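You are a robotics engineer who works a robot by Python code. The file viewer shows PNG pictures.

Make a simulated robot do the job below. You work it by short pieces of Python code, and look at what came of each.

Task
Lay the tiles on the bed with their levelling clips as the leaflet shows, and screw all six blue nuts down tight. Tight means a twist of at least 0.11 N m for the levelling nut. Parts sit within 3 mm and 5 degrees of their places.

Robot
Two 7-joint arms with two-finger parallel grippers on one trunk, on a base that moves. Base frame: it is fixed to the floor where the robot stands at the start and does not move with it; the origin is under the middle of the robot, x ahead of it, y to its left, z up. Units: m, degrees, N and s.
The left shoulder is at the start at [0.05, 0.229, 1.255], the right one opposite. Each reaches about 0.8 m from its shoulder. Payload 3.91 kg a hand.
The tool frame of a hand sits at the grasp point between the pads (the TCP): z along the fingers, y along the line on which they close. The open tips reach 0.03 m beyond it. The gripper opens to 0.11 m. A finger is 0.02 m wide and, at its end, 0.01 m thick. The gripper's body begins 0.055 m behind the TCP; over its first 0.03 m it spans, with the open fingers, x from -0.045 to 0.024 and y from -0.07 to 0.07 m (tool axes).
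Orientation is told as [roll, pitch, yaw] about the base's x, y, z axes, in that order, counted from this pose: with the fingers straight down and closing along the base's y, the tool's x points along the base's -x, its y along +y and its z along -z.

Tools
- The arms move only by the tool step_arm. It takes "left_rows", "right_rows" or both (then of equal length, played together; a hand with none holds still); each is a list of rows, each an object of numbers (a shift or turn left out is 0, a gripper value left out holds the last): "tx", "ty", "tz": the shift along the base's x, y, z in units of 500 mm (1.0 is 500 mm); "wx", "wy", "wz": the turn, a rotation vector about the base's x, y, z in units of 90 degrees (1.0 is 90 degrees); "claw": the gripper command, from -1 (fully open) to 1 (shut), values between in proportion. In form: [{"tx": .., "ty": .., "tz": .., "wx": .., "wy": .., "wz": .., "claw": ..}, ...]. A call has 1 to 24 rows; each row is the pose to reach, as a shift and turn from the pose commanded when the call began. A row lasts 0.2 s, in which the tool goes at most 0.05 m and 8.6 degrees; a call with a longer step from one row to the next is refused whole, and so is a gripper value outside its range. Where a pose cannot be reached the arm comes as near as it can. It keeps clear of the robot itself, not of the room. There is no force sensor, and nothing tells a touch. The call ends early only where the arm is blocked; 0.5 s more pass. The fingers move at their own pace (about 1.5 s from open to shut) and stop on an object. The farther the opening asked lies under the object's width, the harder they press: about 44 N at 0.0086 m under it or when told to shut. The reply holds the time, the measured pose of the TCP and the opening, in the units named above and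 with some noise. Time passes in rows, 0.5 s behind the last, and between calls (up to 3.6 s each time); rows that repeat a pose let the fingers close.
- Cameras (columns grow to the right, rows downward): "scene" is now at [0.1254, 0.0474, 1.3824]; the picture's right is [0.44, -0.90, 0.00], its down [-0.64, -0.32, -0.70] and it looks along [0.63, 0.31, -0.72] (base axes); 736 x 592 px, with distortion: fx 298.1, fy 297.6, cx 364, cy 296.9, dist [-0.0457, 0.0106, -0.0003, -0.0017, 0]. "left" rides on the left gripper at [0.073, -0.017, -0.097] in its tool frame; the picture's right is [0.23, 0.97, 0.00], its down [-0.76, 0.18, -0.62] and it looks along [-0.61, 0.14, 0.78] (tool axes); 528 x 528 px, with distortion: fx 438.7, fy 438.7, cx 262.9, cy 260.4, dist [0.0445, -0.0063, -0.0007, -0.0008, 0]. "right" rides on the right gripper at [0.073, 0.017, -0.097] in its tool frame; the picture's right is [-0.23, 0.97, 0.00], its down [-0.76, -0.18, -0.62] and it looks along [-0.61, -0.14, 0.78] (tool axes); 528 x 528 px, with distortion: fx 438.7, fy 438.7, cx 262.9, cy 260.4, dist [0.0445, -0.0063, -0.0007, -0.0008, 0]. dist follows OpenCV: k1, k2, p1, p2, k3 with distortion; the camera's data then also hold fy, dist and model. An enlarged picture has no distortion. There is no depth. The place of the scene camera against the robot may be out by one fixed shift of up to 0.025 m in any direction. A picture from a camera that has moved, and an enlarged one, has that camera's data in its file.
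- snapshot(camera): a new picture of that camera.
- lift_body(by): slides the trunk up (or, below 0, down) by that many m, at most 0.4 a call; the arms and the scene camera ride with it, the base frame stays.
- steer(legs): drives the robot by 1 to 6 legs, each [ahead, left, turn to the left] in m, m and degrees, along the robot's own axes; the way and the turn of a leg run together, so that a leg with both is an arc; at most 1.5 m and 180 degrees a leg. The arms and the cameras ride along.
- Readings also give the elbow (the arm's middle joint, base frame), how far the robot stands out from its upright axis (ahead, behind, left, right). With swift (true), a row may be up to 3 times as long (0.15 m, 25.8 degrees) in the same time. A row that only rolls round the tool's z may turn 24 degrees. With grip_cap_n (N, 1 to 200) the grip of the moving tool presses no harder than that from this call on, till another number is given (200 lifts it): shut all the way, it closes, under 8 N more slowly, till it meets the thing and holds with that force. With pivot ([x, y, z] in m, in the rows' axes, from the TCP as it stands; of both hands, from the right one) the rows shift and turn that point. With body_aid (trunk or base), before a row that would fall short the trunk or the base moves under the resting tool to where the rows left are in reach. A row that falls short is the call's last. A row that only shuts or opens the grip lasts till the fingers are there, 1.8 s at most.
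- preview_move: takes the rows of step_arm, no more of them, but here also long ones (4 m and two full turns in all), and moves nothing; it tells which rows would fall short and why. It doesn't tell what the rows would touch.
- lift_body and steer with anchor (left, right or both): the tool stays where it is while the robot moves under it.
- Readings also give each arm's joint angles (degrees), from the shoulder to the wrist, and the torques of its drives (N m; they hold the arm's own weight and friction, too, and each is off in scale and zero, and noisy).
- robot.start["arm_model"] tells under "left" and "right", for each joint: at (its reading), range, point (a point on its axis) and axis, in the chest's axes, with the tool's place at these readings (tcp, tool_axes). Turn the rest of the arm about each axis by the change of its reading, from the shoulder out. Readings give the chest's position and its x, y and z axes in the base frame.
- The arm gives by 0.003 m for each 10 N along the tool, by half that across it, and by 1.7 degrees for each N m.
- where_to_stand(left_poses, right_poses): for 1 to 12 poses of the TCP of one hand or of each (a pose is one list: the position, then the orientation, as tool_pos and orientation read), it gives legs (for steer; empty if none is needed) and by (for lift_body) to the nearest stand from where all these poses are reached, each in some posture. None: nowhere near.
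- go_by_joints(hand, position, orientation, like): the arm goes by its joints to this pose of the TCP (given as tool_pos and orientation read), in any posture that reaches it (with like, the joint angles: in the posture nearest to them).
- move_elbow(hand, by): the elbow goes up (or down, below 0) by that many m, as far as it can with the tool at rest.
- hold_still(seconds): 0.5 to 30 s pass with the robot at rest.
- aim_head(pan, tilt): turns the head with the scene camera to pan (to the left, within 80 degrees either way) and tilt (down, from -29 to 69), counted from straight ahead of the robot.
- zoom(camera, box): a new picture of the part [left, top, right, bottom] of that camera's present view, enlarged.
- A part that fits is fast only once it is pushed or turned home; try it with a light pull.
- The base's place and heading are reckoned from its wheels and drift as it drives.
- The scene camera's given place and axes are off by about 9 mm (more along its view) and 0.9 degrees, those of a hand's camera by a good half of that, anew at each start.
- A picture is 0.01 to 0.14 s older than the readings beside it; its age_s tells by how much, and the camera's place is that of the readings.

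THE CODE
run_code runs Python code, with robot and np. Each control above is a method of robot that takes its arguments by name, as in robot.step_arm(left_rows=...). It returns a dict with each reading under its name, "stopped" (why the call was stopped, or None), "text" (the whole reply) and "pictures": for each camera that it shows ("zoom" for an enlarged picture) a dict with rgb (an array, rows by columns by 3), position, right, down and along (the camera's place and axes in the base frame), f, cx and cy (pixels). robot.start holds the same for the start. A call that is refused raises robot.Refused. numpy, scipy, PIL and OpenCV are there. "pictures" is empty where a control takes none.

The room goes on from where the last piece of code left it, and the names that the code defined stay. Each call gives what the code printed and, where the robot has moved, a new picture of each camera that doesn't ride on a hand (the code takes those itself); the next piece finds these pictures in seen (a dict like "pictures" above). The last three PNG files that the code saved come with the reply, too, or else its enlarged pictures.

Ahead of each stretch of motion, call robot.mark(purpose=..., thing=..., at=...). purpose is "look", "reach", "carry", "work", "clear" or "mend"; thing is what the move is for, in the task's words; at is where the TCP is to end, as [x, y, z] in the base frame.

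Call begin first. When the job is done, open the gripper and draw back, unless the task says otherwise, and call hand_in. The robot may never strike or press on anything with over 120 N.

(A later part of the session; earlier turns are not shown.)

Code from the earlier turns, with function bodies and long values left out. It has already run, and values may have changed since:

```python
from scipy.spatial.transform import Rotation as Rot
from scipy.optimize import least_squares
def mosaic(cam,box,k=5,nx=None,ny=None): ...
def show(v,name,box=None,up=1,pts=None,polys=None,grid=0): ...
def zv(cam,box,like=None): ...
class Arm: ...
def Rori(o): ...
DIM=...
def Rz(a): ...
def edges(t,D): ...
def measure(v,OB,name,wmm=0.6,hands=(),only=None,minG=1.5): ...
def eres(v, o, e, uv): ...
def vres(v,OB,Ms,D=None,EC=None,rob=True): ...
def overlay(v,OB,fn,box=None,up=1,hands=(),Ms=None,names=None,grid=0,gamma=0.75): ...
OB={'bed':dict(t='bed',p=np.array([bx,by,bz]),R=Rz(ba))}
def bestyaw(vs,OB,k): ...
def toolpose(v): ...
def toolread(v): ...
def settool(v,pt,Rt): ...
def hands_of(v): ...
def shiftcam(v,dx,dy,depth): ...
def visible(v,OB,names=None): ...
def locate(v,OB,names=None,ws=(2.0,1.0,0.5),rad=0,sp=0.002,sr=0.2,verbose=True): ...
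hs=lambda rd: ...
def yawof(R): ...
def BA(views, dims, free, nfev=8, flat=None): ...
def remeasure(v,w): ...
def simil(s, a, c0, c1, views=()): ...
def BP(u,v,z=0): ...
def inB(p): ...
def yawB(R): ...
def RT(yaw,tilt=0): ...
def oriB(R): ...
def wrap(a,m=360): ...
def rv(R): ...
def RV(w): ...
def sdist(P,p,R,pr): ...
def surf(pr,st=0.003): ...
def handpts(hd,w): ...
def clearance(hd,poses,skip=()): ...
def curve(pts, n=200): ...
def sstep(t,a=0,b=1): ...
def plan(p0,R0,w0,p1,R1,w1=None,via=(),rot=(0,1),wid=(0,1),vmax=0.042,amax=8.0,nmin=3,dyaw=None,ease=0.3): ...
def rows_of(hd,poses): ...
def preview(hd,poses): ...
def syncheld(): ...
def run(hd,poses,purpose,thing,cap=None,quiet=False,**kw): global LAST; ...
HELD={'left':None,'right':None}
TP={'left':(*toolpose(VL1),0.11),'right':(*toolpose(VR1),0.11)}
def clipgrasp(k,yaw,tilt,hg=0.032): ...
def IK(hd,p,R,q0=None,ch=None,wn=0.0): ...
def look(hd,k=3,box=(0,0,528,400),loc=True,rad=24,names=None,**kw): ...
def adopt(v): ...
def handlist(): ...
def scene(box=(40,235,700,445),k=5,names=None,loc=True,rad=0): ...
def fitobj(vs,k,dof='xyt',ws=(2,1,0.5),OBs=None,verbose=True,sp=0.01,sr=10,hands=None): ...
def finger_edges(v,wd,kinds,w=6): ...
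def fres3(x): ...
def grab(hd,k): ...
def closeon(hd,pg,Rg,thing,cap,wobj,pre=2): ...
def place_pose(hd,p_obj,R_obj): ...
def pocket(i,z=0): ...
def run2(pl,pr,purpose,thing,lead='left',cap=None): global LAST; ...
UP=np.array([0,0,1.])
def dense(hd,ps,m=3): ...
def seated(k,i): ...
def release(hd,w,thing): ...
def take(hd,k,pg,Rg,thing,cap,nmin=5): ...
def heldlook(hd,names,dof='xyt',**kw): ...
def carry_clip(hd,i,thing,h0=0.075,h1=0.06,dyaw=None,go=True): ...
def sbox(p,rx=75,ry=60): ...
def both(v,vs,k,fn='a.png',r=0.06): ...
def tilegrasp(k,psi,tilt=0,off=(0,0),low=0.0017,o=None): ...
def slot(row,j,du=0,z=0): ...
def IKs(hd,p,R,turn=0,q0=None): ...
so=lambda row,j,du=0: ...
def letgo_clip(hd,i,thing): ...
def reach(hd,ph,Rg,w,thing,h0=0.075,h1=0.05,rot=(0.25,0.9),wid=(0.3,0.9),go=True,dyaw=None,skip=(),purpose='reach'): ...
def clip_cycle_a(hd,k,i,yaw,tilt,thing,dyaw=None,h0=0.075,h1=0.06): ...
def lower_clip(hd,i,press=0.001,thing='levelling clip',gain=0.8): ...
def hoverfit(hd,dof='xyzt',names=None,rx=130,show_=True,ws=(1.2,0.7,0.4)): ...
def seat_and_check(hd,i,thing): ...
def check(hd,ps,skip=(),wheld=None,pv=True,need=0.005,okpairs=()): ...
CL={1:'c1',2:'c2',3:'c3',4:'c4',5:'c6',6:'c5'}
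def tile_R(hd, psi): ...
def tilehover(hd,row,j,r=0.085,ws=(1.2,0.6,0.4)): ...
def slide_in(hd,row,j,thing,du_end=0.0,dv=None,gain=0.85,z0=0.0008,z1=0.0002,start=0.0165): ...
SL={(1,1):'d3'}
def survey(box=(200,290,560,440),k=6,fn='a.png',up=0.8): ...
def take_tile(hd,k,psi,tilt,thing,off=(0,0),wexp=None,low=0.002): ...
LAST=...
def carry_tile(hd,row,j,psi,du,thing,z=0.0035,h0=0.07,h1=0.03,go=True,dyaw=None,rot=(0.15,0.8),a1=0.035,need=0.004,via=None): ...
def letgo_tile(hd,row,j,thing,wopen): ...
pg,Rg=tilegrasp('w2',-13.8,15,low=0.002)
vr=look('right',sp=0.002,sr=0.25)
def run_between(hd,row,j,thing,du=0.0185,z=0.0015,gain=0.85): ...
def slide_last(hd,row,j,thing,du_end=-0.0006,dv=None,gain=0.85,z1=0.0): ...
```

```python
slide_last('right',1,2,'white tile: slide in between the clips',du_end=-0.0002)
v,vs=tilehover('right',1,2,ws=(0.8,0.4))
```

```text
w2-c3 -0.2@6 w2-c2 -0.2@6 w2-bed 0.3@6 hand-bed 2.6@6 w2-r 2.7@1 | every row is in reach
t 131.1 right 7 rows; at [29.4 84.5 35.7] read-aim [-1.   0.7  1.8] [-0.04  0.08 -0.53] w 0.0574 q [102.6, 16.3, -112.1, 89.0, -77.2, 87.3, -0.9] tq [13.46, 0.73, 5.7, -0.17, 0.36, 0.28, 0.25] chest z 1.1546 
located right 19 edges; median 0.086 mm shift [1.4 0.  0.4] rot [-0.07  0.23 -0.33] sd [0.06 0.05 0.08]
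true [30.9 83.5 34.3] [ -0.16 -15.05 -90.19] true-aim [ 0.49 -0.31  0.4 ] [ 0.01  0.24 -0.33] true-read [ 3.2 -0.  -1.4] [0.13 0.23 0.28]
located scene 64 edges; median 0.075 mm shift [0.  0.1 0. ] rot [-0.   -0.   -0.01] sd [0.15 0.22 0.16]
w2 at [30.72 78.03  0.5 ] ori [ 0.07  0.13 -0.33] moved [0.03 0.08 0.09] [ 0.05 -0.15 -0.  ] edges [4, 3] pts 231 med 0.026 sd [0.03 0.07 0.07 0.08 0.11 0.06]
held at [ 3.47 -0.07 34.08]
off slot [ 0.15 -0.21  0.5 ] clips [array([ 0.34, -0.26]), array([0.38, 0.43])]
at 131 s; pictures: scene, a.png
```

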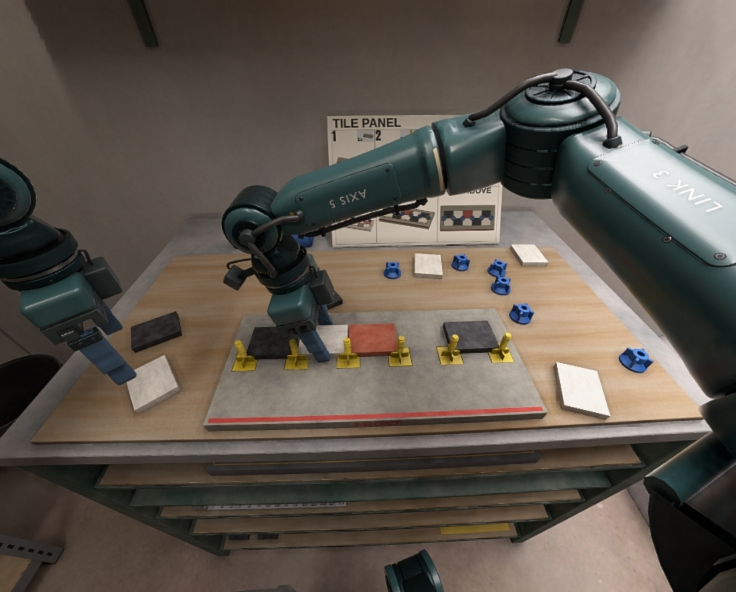

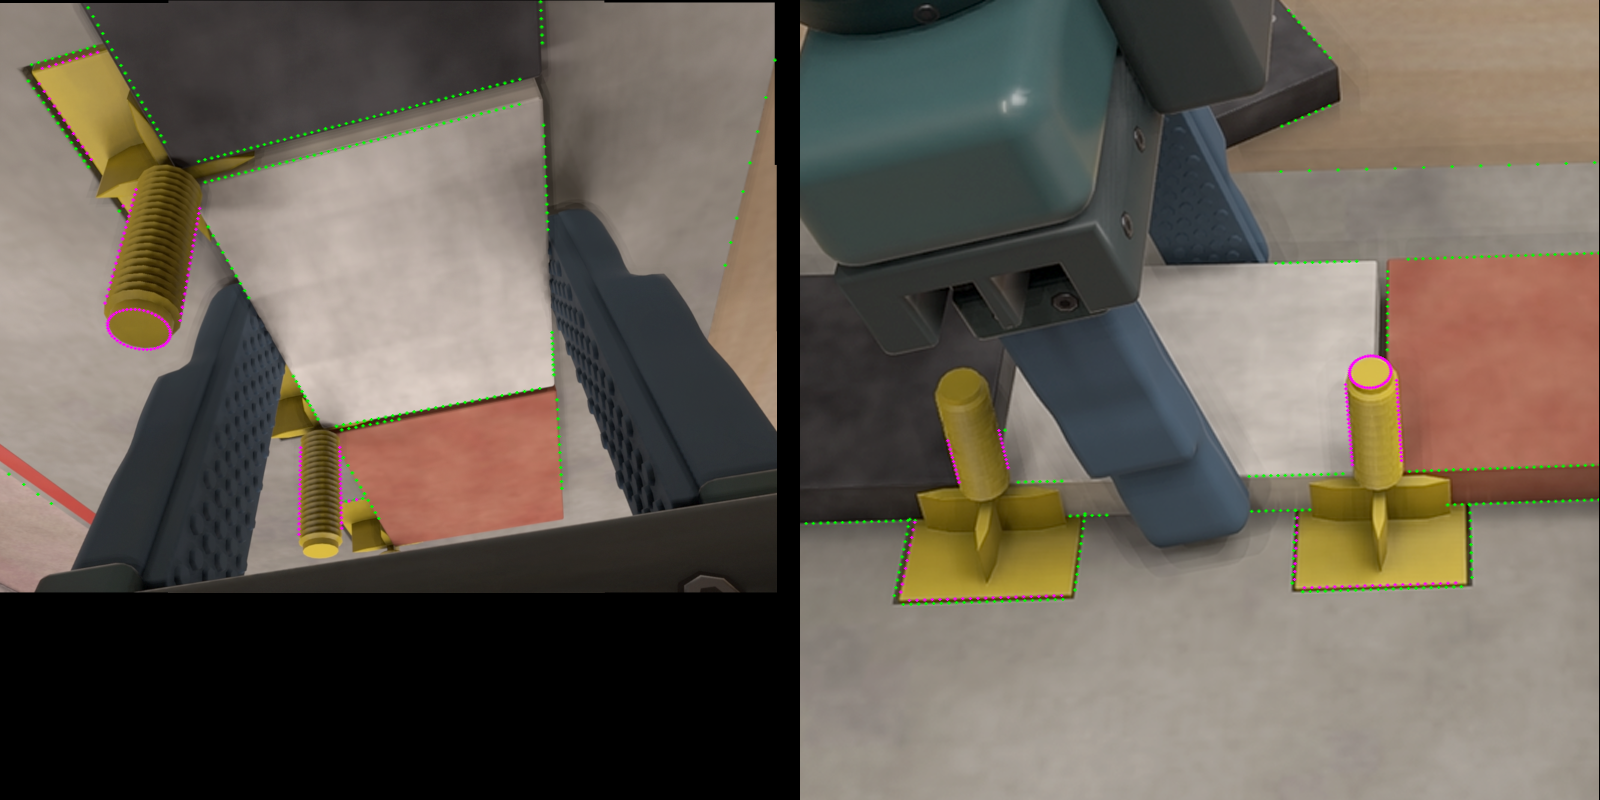

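```python
letgo_tile('right',1,2,'white tile',0.07)
pg,Rg=tilegrasp('w4',-1.7,13,low=0.002)
ps=reach('right',pg-0.04*Rg[:,2],Rg,0.076,'second white tile for the back row',h0=0.09,rot=(0.25,0.95),go=False)
print(preview('right',ps+[(pg,Rg,0.076)]))
q=LAST['right_joint angles']
for p,R,w in ps[::3]+[(pg,Rg,0)]:
    q,e,el=IK('right',p,R,q0=q); print(q,e,el)
```

```text
right 17 rows; clear: hand-w2 5.9@0 hand-bed 7.9@0 hand-c3 14.0@0 hand-c2 16.1@0 hand-board 25.3@0 | every row is in reach
every row is in reach
[ 103.9   16.3 -111.1   88.8  -76.    88.7   -1.6] 0.0 [ 0.003 -0.154  0.313]
[ 110.7   27.9 -110.1   94.5  -76.9   93.2  -19. ] 0.0 [-0.003 -0.219  0.34 ]
[ 113.    45.7 -112.5  100.4  -86.3   90.9  -52.3] 0.0 [-0.025 -0.313  0.329]
[ 113.9   61.1 -114.7   96.8  -92.9   85.5  -90.4] 0.0 [-0.062 -0.384  0.306]
[ 112.    68.8 -115.3   81.6  -91.8   78.  -130.9] 0.0 [-0.085 -0.414  0.287]
[ 104.6   66.2 -114.3   57.3  -81.8   71.3 -168.1] 0.0 [-0.072 -0.402  0.274]
[  96.9   62.5 -114.4   50.1  -77.4   65.3 -172. ] 0.0 [-0.056 -0.386  0.258]
at 132 s; pictures: scene
```

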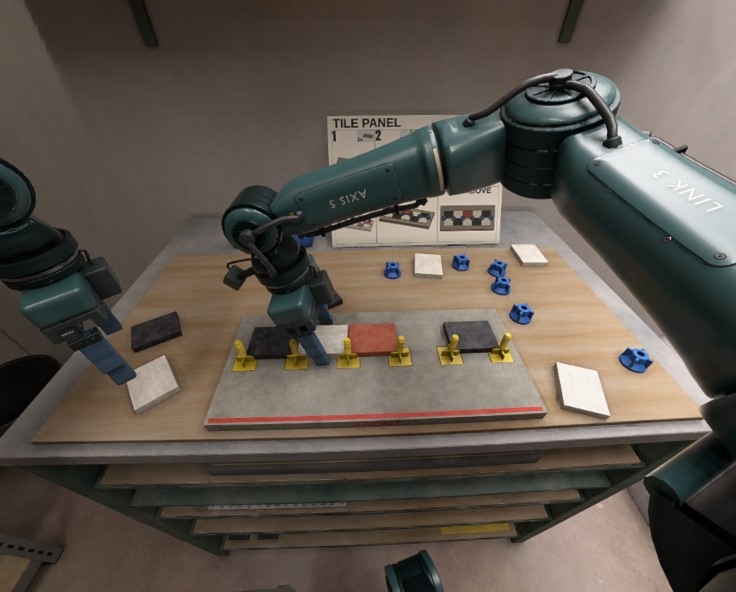

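```python
pg,Rg=tilegrasp('w4',-2.7,16,low=0.002)
ps=reach('right',pg-0.04*Rg[:,2],Rg,0.076,'second white tile for the back row',h0=0.09,rot=(0.25,0.95))
vr=look('right',sp=0.002,sr=0.25); adopt(vr); overlay(vr,OB,'b.png',up=0.5,hands=hands_of(vr))
print(preview('right',[(pg,Rg,0.076)]))
vs=survey(fn=None)
```

```text
right 17 rows; clear: hand-w2 5.9@0 hand-bed 7.9@0 hand-c3 14.0@0 hand-c2 16.1@0 hand-board 25.2@0 | every row is in reach
t 135.8 right 17 rows; at [ 267.6 -375.9   53.4] read-aim [-1.7  0.5 -1. ] [ 0.29 -0.01 -0.16] w 0.0758 q [103.8, 68.5, -115.0, 60.8, -83.3, 66.2, -165.4] tq [10.44, -1.64, 5.24, -0.11, 0.05, -0.27, 0.22] chest z 1.1591 
located right 5 edges; median 0.025 mm shift [ 0.8 -2.2 -1.9] rot [0.19 0.06 0.16] sd [0.19 0.42 0.28]
true [ 269.4 -378.2   52.5] [  0.2  -15.99  -2.6 ] true-aim [ 0.05 -1.84 -1.92] [ 0.19 -0.    0.16] true-read [ 1.3 -1.  -2.2] [-0.2   0.2   0.23]
every row is in reach
located scene 36 edges; median 0.039 mm shift [-0.1 -0.1  0. ] rot [ 0.01 -0.01  0.01] sd [0.17 0.19 0.15]
d3 (1, 1) off [0.96 0.19] -0.11 | d2 (1, 5) off [ 0.34 -0.98] 0.26 | r (1, 3) off [0.72 0.4 ] 0.18 | w2 (1, 2) off [ 0.33 -0.01] -0.36 | 
c1 [0.21 0.02] c2 [ 0.23 -0.15] c3 [-0.3   0.17] c4 [ 0.21 -0.03] c6 [-0.53 -0.07] c5 [-0.5  -0.43]
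at 136 s; pictures: scene, b.png
```

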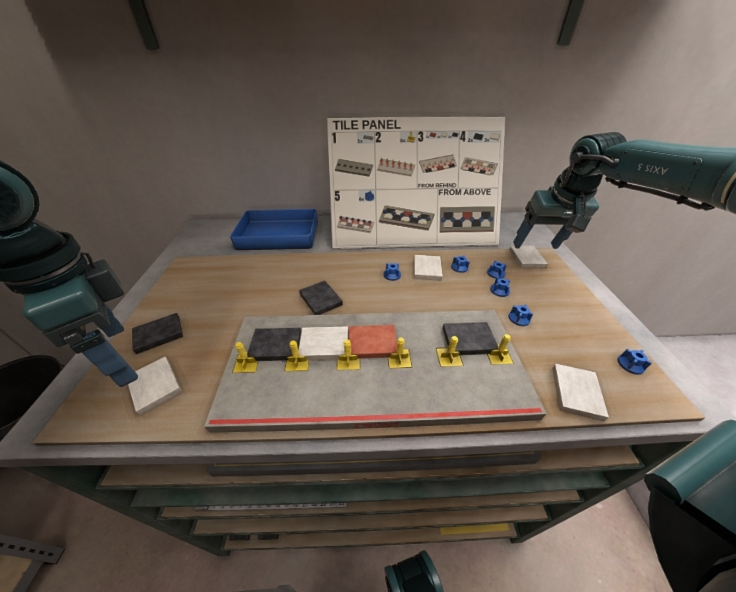

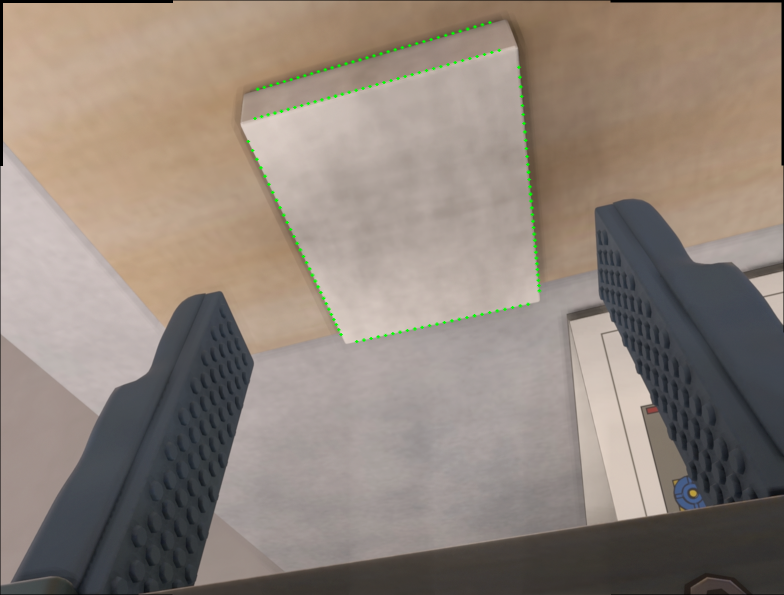

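```python
take_tile('right','w4',-2.2,16,'second white tile for the back row')
ps=carry_tile('right',1,4,-90,0.066,'white tile to the back row, fourth place',z=0.004,h0=0.085,h1=0.05,a1=0.025)
v,vs=tilehover('right',1,4)
```

```text
grasp clear hand-board 2.0@0 hand-w4 8.9@0 hand-back 43.8@0 hand-n3 44.6@0 hand-n4 74.1@0
t 138.0 right 6 rows; at [ 279.8 -375.3   17.2] read-aim [-0.5  1.6  1.3] [ 0.19 -0.11 -0.09] w 0.0574 q [97.5, 65.2, -114.5, 55.6, -80.4, 61.5, -168.1] tq [10.13, -0.63, 5.16, -0.81, 0.26, -0.29, 0.11] chest z 1.1591 
w4 at [ 286.04 -377.25  -18.98] ori [ 0.    0.   87.93] moved [-0.07 -0.11 -1.35] [ 0.    0.   -0.36] edges [5] pts 253 med 0.057 sd [0.07 0.03 0.07 0.06]
[ 4.1576 -0.1135 35.1595]
[  0.  -16.  -90.1]
right 16 rows; clear: w4-board 3.6@0 w4-bed 4.3@47 hand-board 6.9@0 hand-bed 7.6@47 w4-r 8.1@47 | every row is in reach
t 141.8 right 16 rows; at [ 94.7 -70.4  40. ] read-aim [-2.   2.2  1.1] [-0.4  -0.09 -0.48] w 0.0573 q [105.6, 40.9, -116.1, 97.8, -84.9, 88.8, -15.7] tq [13.45, -0.42, 6.17, -0.59, 0.15, 0.38, 0.2] chest z 1.1587 
located right 12 edges; median 0.040 mm shift [0.6 2.5 2.4] rot [ 0.08  0.01 -0.42] sd [0.19 0.14 0.48]
true [ 97.4 -70.2  41.3] [  0.02 -15.92 -90.55] true-aim [0.75 2.38 2.31] [ 0.08 -0.02 -0.42] true-read [ 3.1  0.2 -0.3] [ 0.44  0.25 -0.  ]
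located scene 66 edges; median 0.054 mm shift [ 0.  -0.1  0.1] rot [ 0.01 -0.   -0.  ] sd [0.16 0.19 0.16]
w4 at [ 97.24 -76.1    6.14] ori [ 0.29  0.4  -0.47] moved [-0.05 -0.28 -0.16] [ 0.21  0.41 -0.06] edges [5, 2] pts 260 med 0.044 sd [0.03 0.09 0.08 0.09 0.14 0.07]
held at [ 3.93 -0.16 35.39]
off slot [66.67  2.15  6.14] clips [array([ 0.21, -0.03]), array([-0.53, -0.07])]
at 142 s; pictures: scene, a.png
```

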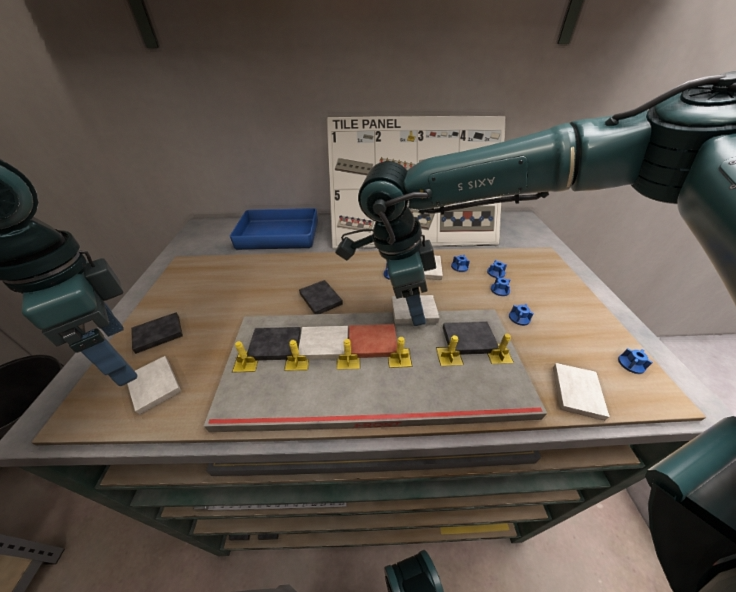

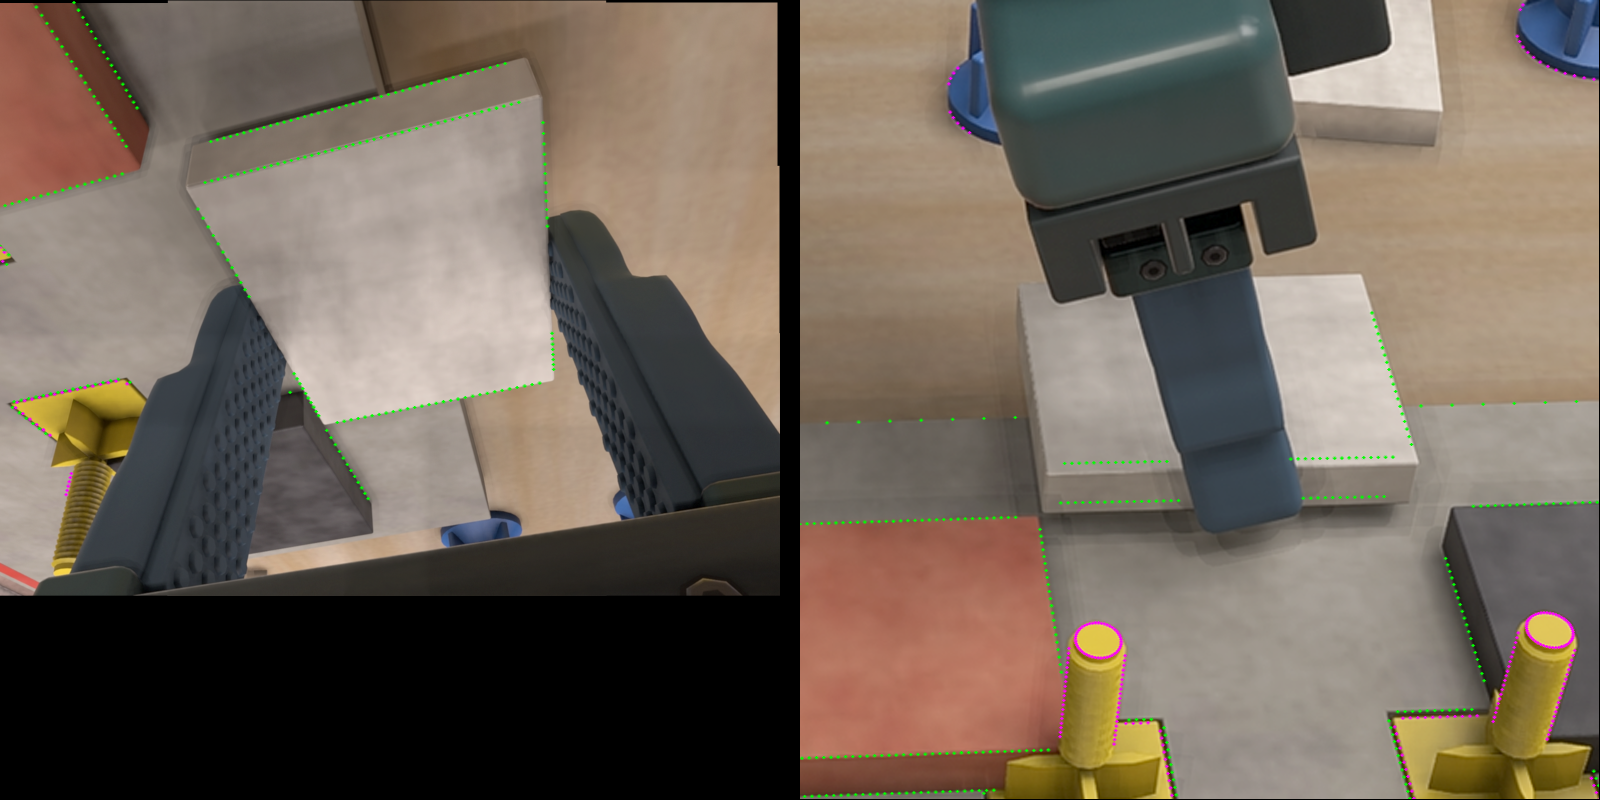

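```python
def jointfit(hd,v,vs,names,ws=(2.5,1.2,0.6,0.4),sp=0.002,sr=0.15,hp=0.001,hr=0.5,ws_hand=0.6):
    k,hp0,hR0=HELD[hd]; p0,R0=v.aim[:2]; Rrd=Rot.from_matrix([toolread(v)[1],Rori(v.rd[hd+'_orientation'])]).mean().as_matrix()
    R0=RV(ROFF[hd])@Rrd; x=np.zeros(12); pa,Ra=toolpose(v); t=OB[k]['t']; names=visible(v,OB,names)
    def put(x):
        p=pa+x[:3]; R=RV(x[3:6])@Ra; settool(v,p,R); h_p=hp0+x[6:9]; h_R=RV(x[9:12])@hR0
        OB[k]=dict(t=t,p=p+R@h_p,R=R@h_R,ontable=False); return p,R,h_p,h_R
    for w in ws:
        p,R,_,_=put(x); vs.hands=[(p,R,LAST[hd+'_width']) if h_==hd else (TP[h_][0],TP[h_][1],LAST[h_+'_width']) for h_ in TP]
        M1=sum([measure(v,OB,n,min(w,1.5),hands_of(v)) for n in names],[])+measure(v,OB,k,min(w,ws_hand),hands_of(v)); M2=measure(vs,OB,k,w,vs.hands); EC={}
        def f(x,rob=True):
            p,R,_,_=put(x)
            return np.r_[vres(v,OB,M1,EC=EC,rob=rob),vres(vs,OB,M2,EC=EC,rob=rob),(p-p0)/sp,rv(R@R0.T)/np.radians(sr),x[6:9]/hp,x[9:]/np.radians(hr)]
        if w>0.8: x=least_squares(f,x,x_scale=1e-3,loss='soft_l1',args=(False,),max_nfev=15).x
        x=least_squares(f,x,x_scale=1e-3,max_nfev=20).x
    p,R,h_p,h_R=put(x); HELD[hd]=(k,h_p,h_R); TP[hd]=v.aim; adopt(v)
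    med=lambda w_,M:1000*np.median(np.abs(np.concatenate([eres(w_,OB[n],edges(OB[n]['t'],DIM)[i],uv) for n,i,uv in M]))) if M else -1
    print(k,'at',np.round(inB(OB[k]['p'])*1000,2),np.round(Rot.from_matrix(OB['bed']['R'].T@OB[k]['R']).as_euler('xyz',degrees=True),2),'held',np.round(h_p*1000,2),'edges',len(M1),len(M2),'med %.3f %.3f'%(med(v,M1),med(vs,M2)))
ROFF={'right':OB['bed']['R']@np.radians([0.02,0.1,0.17]),'left':OB['bed']['R']@np.radians([0.08,0.03,-0.03])}
def tilehover(hd,row,j,r=0.085,ws=(2.2,1.2,0.6,0.4),fn='a.png'):
    k=HELD[hd][0]; names=[n for n in OB if n!=k and OB[n]['t']!='nut']
    v=look(hd,names=names,sp=0.002,sr=0.25,verbose=False)
    vs=scene(box=sbox(OB[k]['p'],140,80),names=names)
    jointfit(hd,v,vs,names,ws=ws); both(v,vs,k,r=r,fn=fn)
    print('off slot',np.round((inB(OB[k]['p'])-inB(slot(row,j)))*1000,2),'clips',[np.round((inB(OB[CL[i]]['p'])-inB(pocket(i)))[:2]*1000,2) for i in(j,j+1)])
    return v,vs
jointfit('right',v,vs,[n for n in OB if n!='w4' and OB[n]['t']!='nut']); both(v,vs,'w4',r=0.085)
print('off slot',np.round((inB(OB['w4']['p'])-inB(slot(1,4)))*1000,2))
```

```text
true [ 96.6 -70.9  39.6] [ -0.15 -16.51 -90.47] true-aim [-0.08  1.65  0.67] [-0.51  0.15 -0.38] true-read [ 2.3 -0.5 -1.9] [-0.15  0.42  0.03]
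w4 at [ 96.29 -76.97   4.57] [-0.55  0.44 -0.39] held [ 4.14 -0.18 35.33] edges 13 3 med 0.054 0.080
off slot [65.72  1.27  4.57]
at 142 s; pictures: a.png
```

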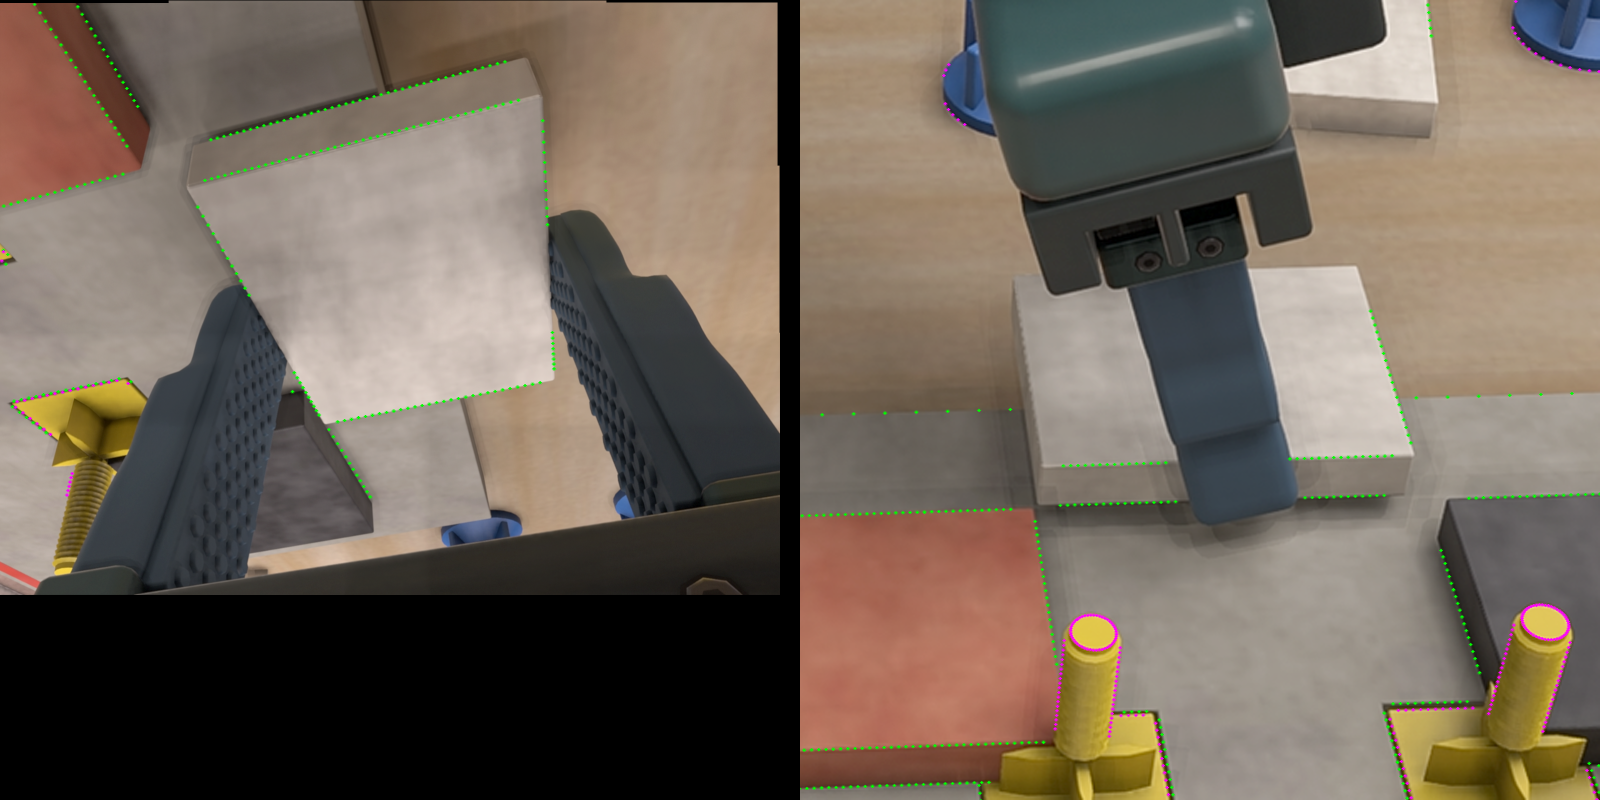

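```python
def finish_between(hd,row,j,thing):
    run_between(hd,row,j,thing+': in between its neighbours')
    v,vs=tilehover(hd,row,j,ws=(1.2,0.6,0.4),fn='b.png'); e=inB(OB[HELD[hd][0]]['p'])-inB(slot(row,j))
    if abs(e[1])>0.0016 or e[2]>0.003: raise RuntimeError('not lined up')
    slide_last(hd,row,j,thing+': slide in between the clips',du_end=-0.0002)
    return tilehover(hd,row,j,ws=(1.0,0.5,0.4))
v,vs=finish_between('right',1,4,'white tile')
```

```text
w4-bed 1.7@17 w4-r 3.3@17 w4-c4 3.5@17 w4-c6 4.1@17 w4-d2 4.2@17 | every row is in reach
t 143.5 right 6 rows; at [ 47.7 -70.4  37.2] read-aim [-1.4  1.9  0.6] [0.35 0.03 0.2 ] w 0.0573 q [107.2, 43.5, -117.0, 109.0, -85.2, 87.7, -7.8] tq [11.25, -0.21, 5.82, -0.39, 0.12, 0.3, 0.14] chest z 1.1589 
located scene 68 edges; median 0.058 mm shift [ 0.  -0.1  0. ] rot [ 0.    0.01 -0.  ] sd [0.16 0.18 0.16]
true [ 48.7 -72.1  38.3] [  0.34 -15.7  -90.09] true-aim [-0.43  0.2   1.7 ] [ 0.35 -0.1   0.19] true-read [ 1.6 -0.2  1.3] [0.16 0.03 0.11]
w4 at [ 48.73 -77.81   3.22] [0.47 0.13 0.07] held [ 3.96 -0.16 35.32] edges 18 4 med 0.032 0.342
off slot [18.16  0.44  3.22] clips [array([ 0.21, -0.03]), array([-0.53, -0.07])]
Traceback (most recent call last):
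  File "code80", line 8, in <module>
    v,vs=finish_between('right',1,4,'white tile')
         ~~~~~~~~~~~~~~^^^^^^^^^^^^^^^^^^^^^^^^^^
  File "code80", line 5, in finish_between
    if abs(e[1])>0.0016 or e[2]>0.003: raise RuntimeError('not lined up')
                                       ^^^^^^^^^^^^^^^^^^^^^^^^^^^^^^^^^^
RuntimeError: not lined up
at 143 s; pictures: scene, b.png
```

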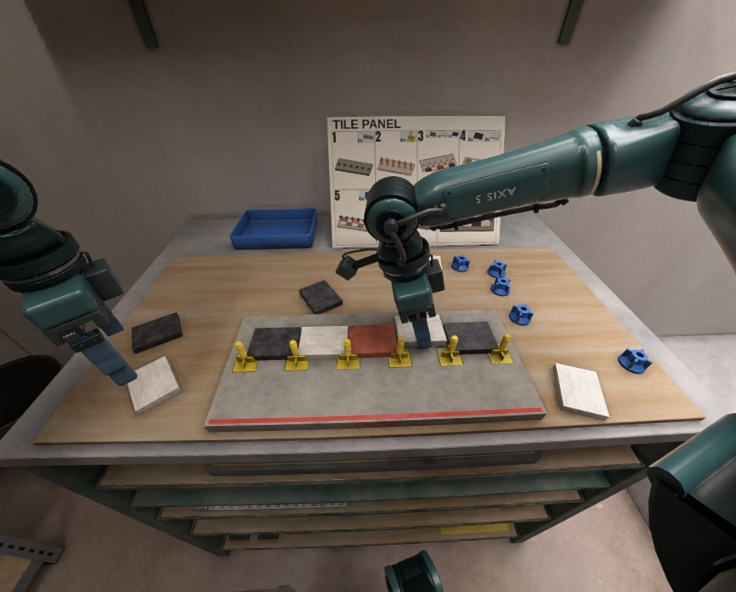

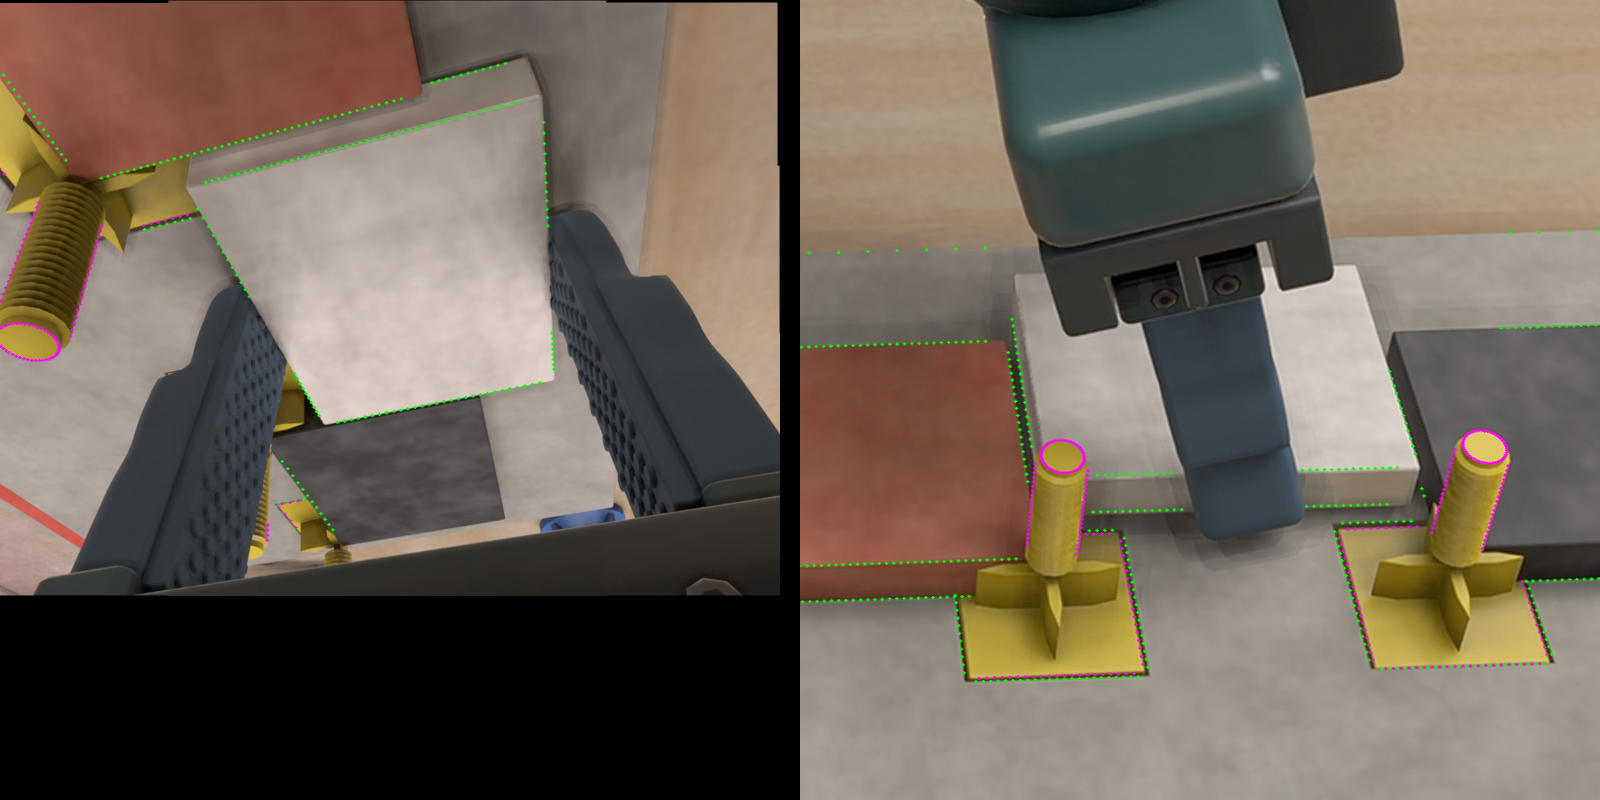

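```python
OB['w4']['p']=OB['w4']['p']-0.0003*UP; grab('right','w4')
slide_last('right',1,4,'white tile: slide in between the clips',du_end=-0.0002)
v,vs=tilehover('right',1,4,ws=(1.0,0.5,0.4))
```

```text
w4-c4 -0.1@6 w4-bed 0.2@6 w4-c6 0.3@6 w4-r 3.4@5 hand-bed 3.7@6 | every row is in reach
t 145.4 right 7 rows; at [ 28.8 -72.3  36.6] read-aim [-1.5 -0.1  1.3] [-0.1   0.05 -0.08] w 0.0573 q [107.3, 43.9, -117.0, 112.8, -85.7, 87.9, -4.3] tq [10.88, -0.24, 5.3, 0.0, 0.18, 0.38, 0.21] chest z 1.1589 
located scene 66 edges; median 0.064 mm shift [ 0.2  0.1 -0. ] rot [-0.01  0.   -0.01] sd [0.17 0.21 0.17]
true [ 30.4 -73.   35.9] [  0.71 -16.2  -90.11] true-aim [ 0.18 -0.74  0.59] [-0.1  -0.24  0.14] true-read [1.6 0.7 0.2] [ 0.05 -0.24  0.22]
w4 at [ 30.74 -78.91   1.01] [ 0.03 -0.51  0.16] held [ 4.02 -0.12 35.19] edges 17 4 med 0.039 0.206
off slot [ 0.17 -0.67  1.01] clips [array([ 0.21, -0.03]), array([-0.53, -0.07])]
at 145 s; pictures: scene, a.png
```

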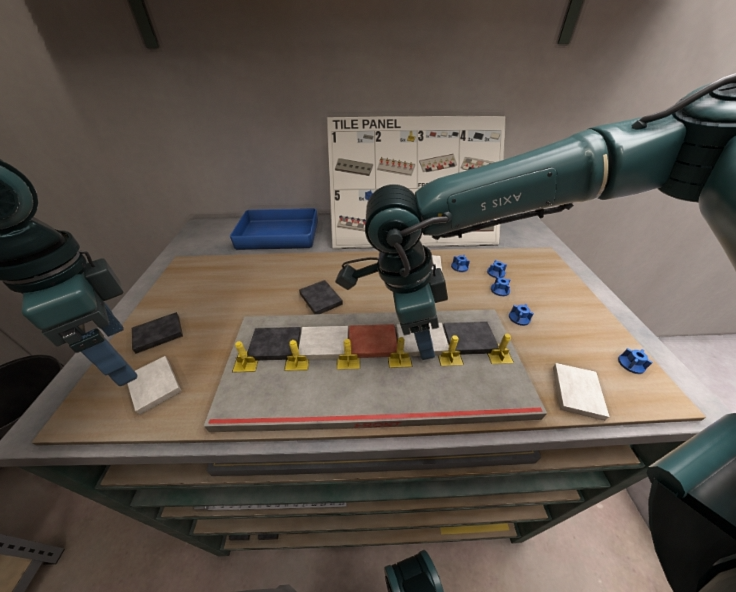

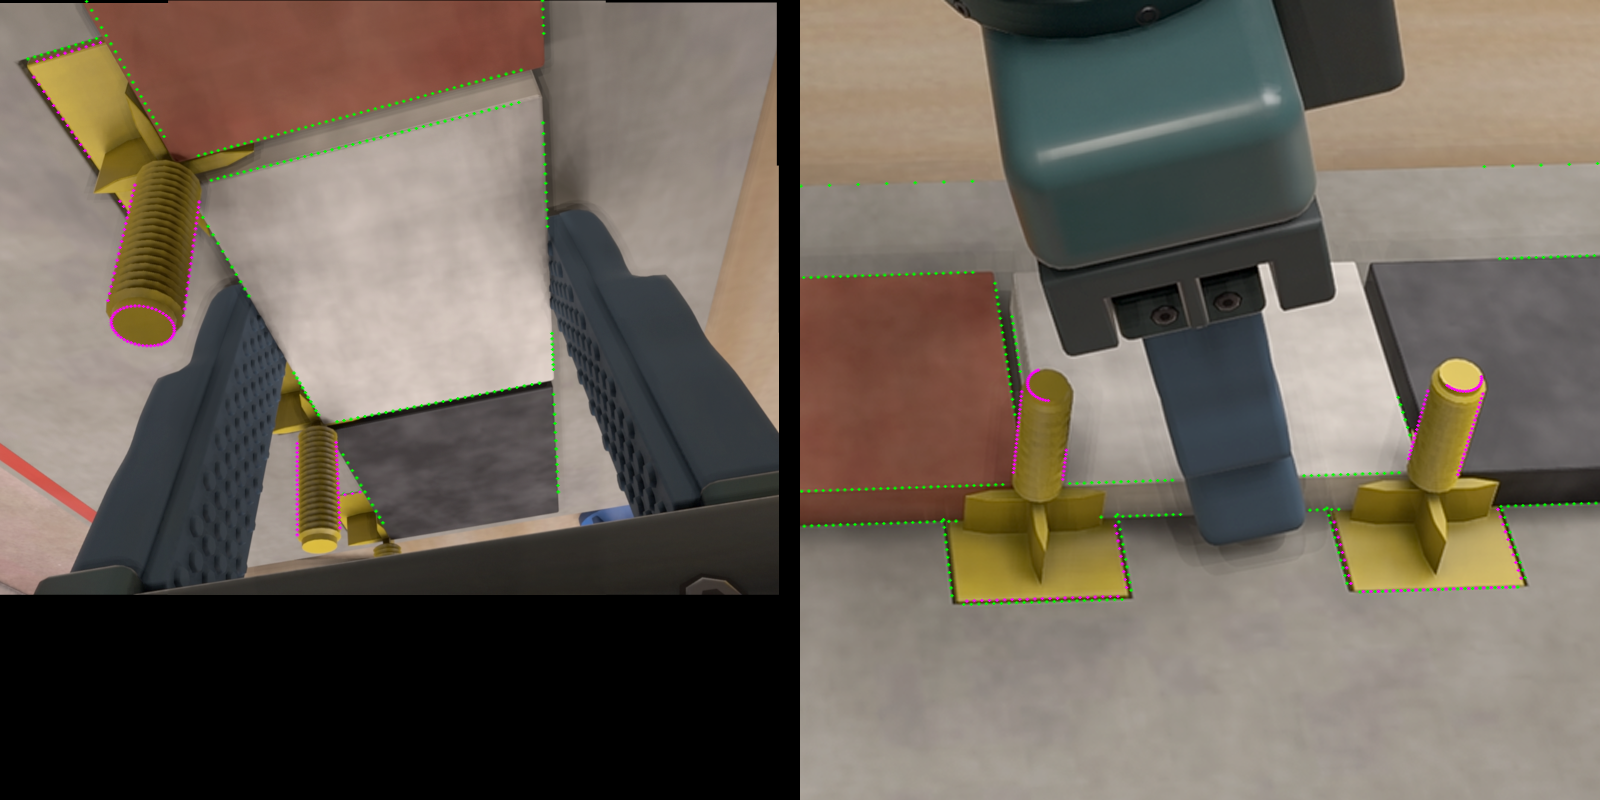

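```python
letgo_tile('right',1,4,'white tile',0.07)
p,R,w=TP['right']; print(clearance('right',[(p+z*UP,R,w) for z in np.arange(0,0.081,0.005)]))
robot.mark(purpose='clear',thing='back row: lift the hand clear, trunk up for the front row',at=[round(float(x),4) for x in p+0.08*UP])
r=robot.lift_body(by=0.08,anchor='left'); LAST=r; print(r['text'])
TP['right']=(p+0.08*UP,R,w)
print(np.array(r['right_tool_pos'])-TP['right'][0],np.array(r['left_tool_pos'])-TP['left'][0])
vs=survey(box=(220,320,540,450)); VSC=vs
```

```text
hand-bed 3.1@0 hand-w4 5.9@0 hand-c6 12.8@0 hand-c4 15.8@0 hand-board 20.4@0
time_s: 147.8
left_tool_pos: [0.3722, 0.5733, 1.0066]
left_orientation: [-0.1, -0.1, -32.9]
left_width: 0.0918
left_joint angles: [81.1, 39.8, -85.0, 96.4, 83.2, -90.0, -15.7]
left_joint torques: [13.05, -0.02, 6.55, 0.84, 0.1, -0.08, 0.04]
left_elbow: [0.0791, 0.6448, 1.1997]
right_tool_pos: [0.5644, 0.2069, 1.0209]
right_orientation: [0.4, -16.5, -71.5]
right_width: 0.0704
right_joint angles: [107.6, 43.7, -117.7, 112.9, -85.5, 87.4, -4.2]
right_joint torques: [11.41, -0.75, 5.2, -0.06, 0.26, 0.27, 0.14]
right_elbow: [0.5938, -0.0223, 1.2974]
trunk travel left (down, up): [-0.458, 0.045]
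robot x, y, heading: [0.11, 0.134, 39.0]
stands out: [0.542, 0.295, 0.476, 0.5]
chest position: [0.1086, 0.1356, 1.2359]
chest axes: [[0.7757, 0.6311, 0.0], [-0.6311, 0.7757, 0.0], [0.0, 0.0, 1.0]]
head pan, tilt: [-22.0, 42.1]
[-0.0008 -0.0014 -0.0019] [-0.0006 -0.0004 -0.0007]
located scene 34 edges; median 0.056 mm shift [0.1 0.2 0.4] rot [-0.02  0.   -0.  ] sd [0.25 0.27 0.18]
d3 (1, 1) off [0.92 0.14] -0.1 | d2 (1, 5) off [ 0.33 -0.96] 0.24 | r (1, 3) off [0.71 0.38] 0.23 | w2 (1, 2) off [0.28 0.02] -0.34 | w4 (1, 4) off [ 0.35 -0.89] 0.15 | 
c1 [0.28 0.05] c2 [ 0.3  -0.07] c3 [-0.23  0.24] c4 [-0.03 -0.06] c6 [-0.53 -0.39] c5 [-0.46 -0.39]
at 148 s; pictures: scene, a.png
```

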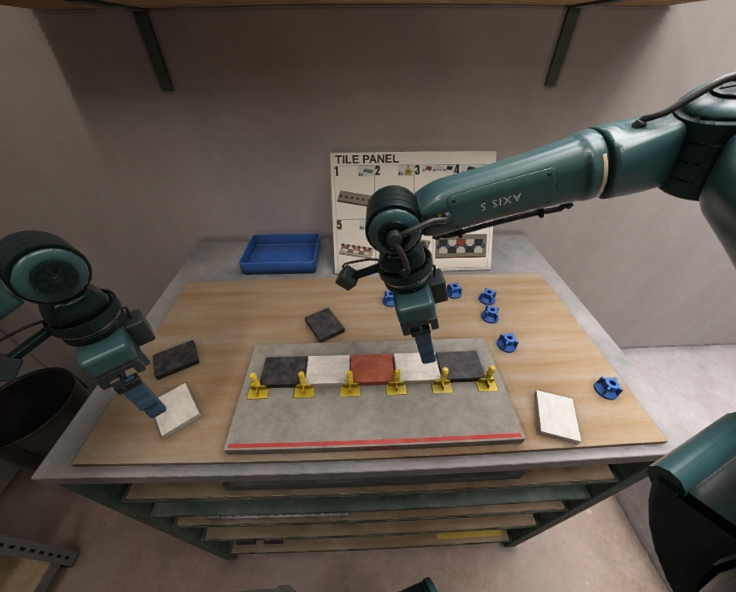

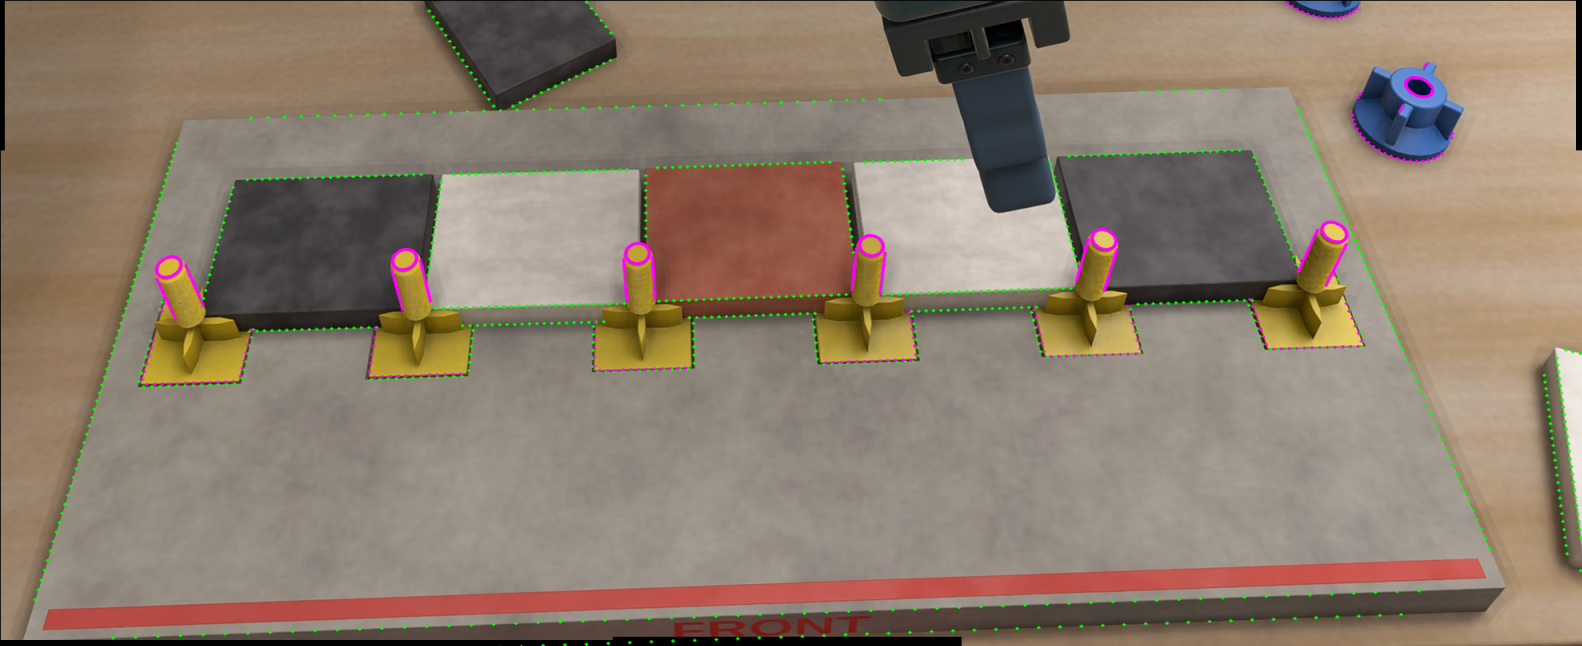

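```python
import inspect
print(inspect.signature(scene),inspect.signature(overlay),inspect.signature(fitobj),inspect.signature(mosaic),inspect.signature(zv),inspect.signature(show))
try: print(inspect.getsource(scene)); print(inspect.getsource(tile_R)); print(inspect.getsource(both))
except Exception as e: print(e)
for k,o in OB.items(): print(k,o['t'],np.round(inB(o['p'])*1000,1),round(yawB(o['R']),1),o.get('ontable'))
print({k:(round(v*1000,2) if isinstance(v,float) else v) for k,v in DIM.items()})
s=robot.snapshot(camera='scene')
from PIL import Image
Image.fromarray(s['pictures']['scene']['rgb']).resize((1472,1184),Image.LANCZOS).save('a.png')
for h in TP: print(h,np.round(inB(TP[h][0])*1000,1),np.round(oriB(TP[h][1]),1),TP[h][2])
```

```text
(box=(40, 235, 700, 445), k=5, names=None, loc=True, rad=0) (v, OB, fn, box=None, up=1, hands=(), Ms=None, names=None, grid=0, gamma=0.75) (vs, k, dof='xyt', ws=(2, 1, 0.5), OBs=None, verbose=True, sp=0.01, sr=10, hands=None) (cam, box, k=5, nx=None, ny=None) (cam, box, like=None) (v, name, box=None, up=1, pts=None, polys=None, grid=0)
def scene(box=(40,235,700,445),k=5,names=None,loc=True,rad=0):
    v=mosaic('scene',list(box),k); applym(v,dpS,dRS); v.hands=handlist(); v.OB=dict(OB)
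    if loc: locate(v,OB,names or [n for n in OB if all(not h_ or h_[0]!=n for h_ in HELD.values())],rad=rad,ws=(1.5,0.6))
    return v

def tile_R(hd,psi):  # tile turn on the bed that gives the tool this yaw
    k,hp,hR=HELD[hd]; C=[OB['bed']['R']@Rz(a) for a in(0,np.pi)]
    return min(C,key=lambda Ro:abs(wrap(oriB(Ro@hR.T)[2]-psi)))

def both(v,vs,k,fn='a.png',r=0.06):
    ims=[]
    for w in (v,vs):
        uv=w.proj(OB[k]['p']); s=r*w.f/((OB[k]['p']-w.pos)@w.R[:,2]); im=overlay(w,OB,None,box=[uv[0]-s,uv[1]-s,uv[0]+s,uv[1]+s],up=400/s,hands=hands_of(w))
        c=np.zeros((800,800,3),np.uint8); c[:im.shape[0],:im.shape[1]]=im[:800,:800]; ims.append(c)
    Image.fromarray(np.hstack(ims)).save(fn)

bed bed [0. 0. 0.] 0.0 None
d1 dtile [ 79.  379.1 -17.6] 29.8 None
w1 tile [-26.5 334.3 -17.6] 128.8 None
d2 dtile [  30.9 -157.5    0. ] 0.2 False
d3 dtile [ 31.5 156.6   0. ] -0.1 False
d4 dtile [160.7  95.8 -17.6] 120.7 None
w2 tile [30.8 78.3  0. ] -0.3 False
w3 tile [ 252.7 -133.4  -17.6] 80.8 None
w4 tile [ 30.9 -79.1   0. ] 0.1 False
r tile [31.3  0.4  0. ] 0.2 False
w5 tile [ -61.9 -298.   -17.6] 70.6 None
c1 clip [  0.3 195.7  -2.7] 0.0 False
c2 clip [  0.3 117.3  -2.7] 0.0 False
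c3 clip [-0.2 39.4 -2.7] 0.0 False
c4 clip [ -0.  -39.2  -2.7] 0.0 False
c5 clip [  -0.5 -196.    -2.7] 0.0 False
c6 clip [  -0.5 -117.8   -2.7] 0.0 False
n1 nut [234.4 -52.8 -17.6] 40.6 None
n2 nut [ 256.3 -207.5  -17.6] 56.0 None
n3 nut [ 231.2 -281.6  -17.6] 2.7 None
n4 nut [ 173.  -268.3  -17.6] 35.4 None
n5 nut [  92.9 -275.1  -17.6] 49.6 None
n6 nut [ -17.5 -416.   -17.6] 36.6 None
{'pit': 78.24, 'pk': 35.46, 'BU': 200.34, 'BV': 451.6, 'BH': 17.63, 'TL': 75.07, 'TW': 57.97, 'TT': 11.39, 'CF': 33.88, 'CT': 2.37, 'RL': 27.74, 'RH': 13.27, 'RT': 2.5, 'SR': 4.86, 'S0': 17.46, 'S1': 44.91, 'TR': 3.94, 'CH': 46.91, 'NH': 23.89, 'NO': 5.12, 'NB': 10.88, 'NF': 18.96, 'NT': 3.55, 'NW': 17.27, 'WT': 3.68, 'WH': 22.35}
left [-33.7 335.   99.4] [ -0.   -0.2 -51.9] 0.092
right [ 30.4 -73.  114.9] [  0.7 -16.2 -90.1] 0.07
at 148 s; pictures: a.png
```

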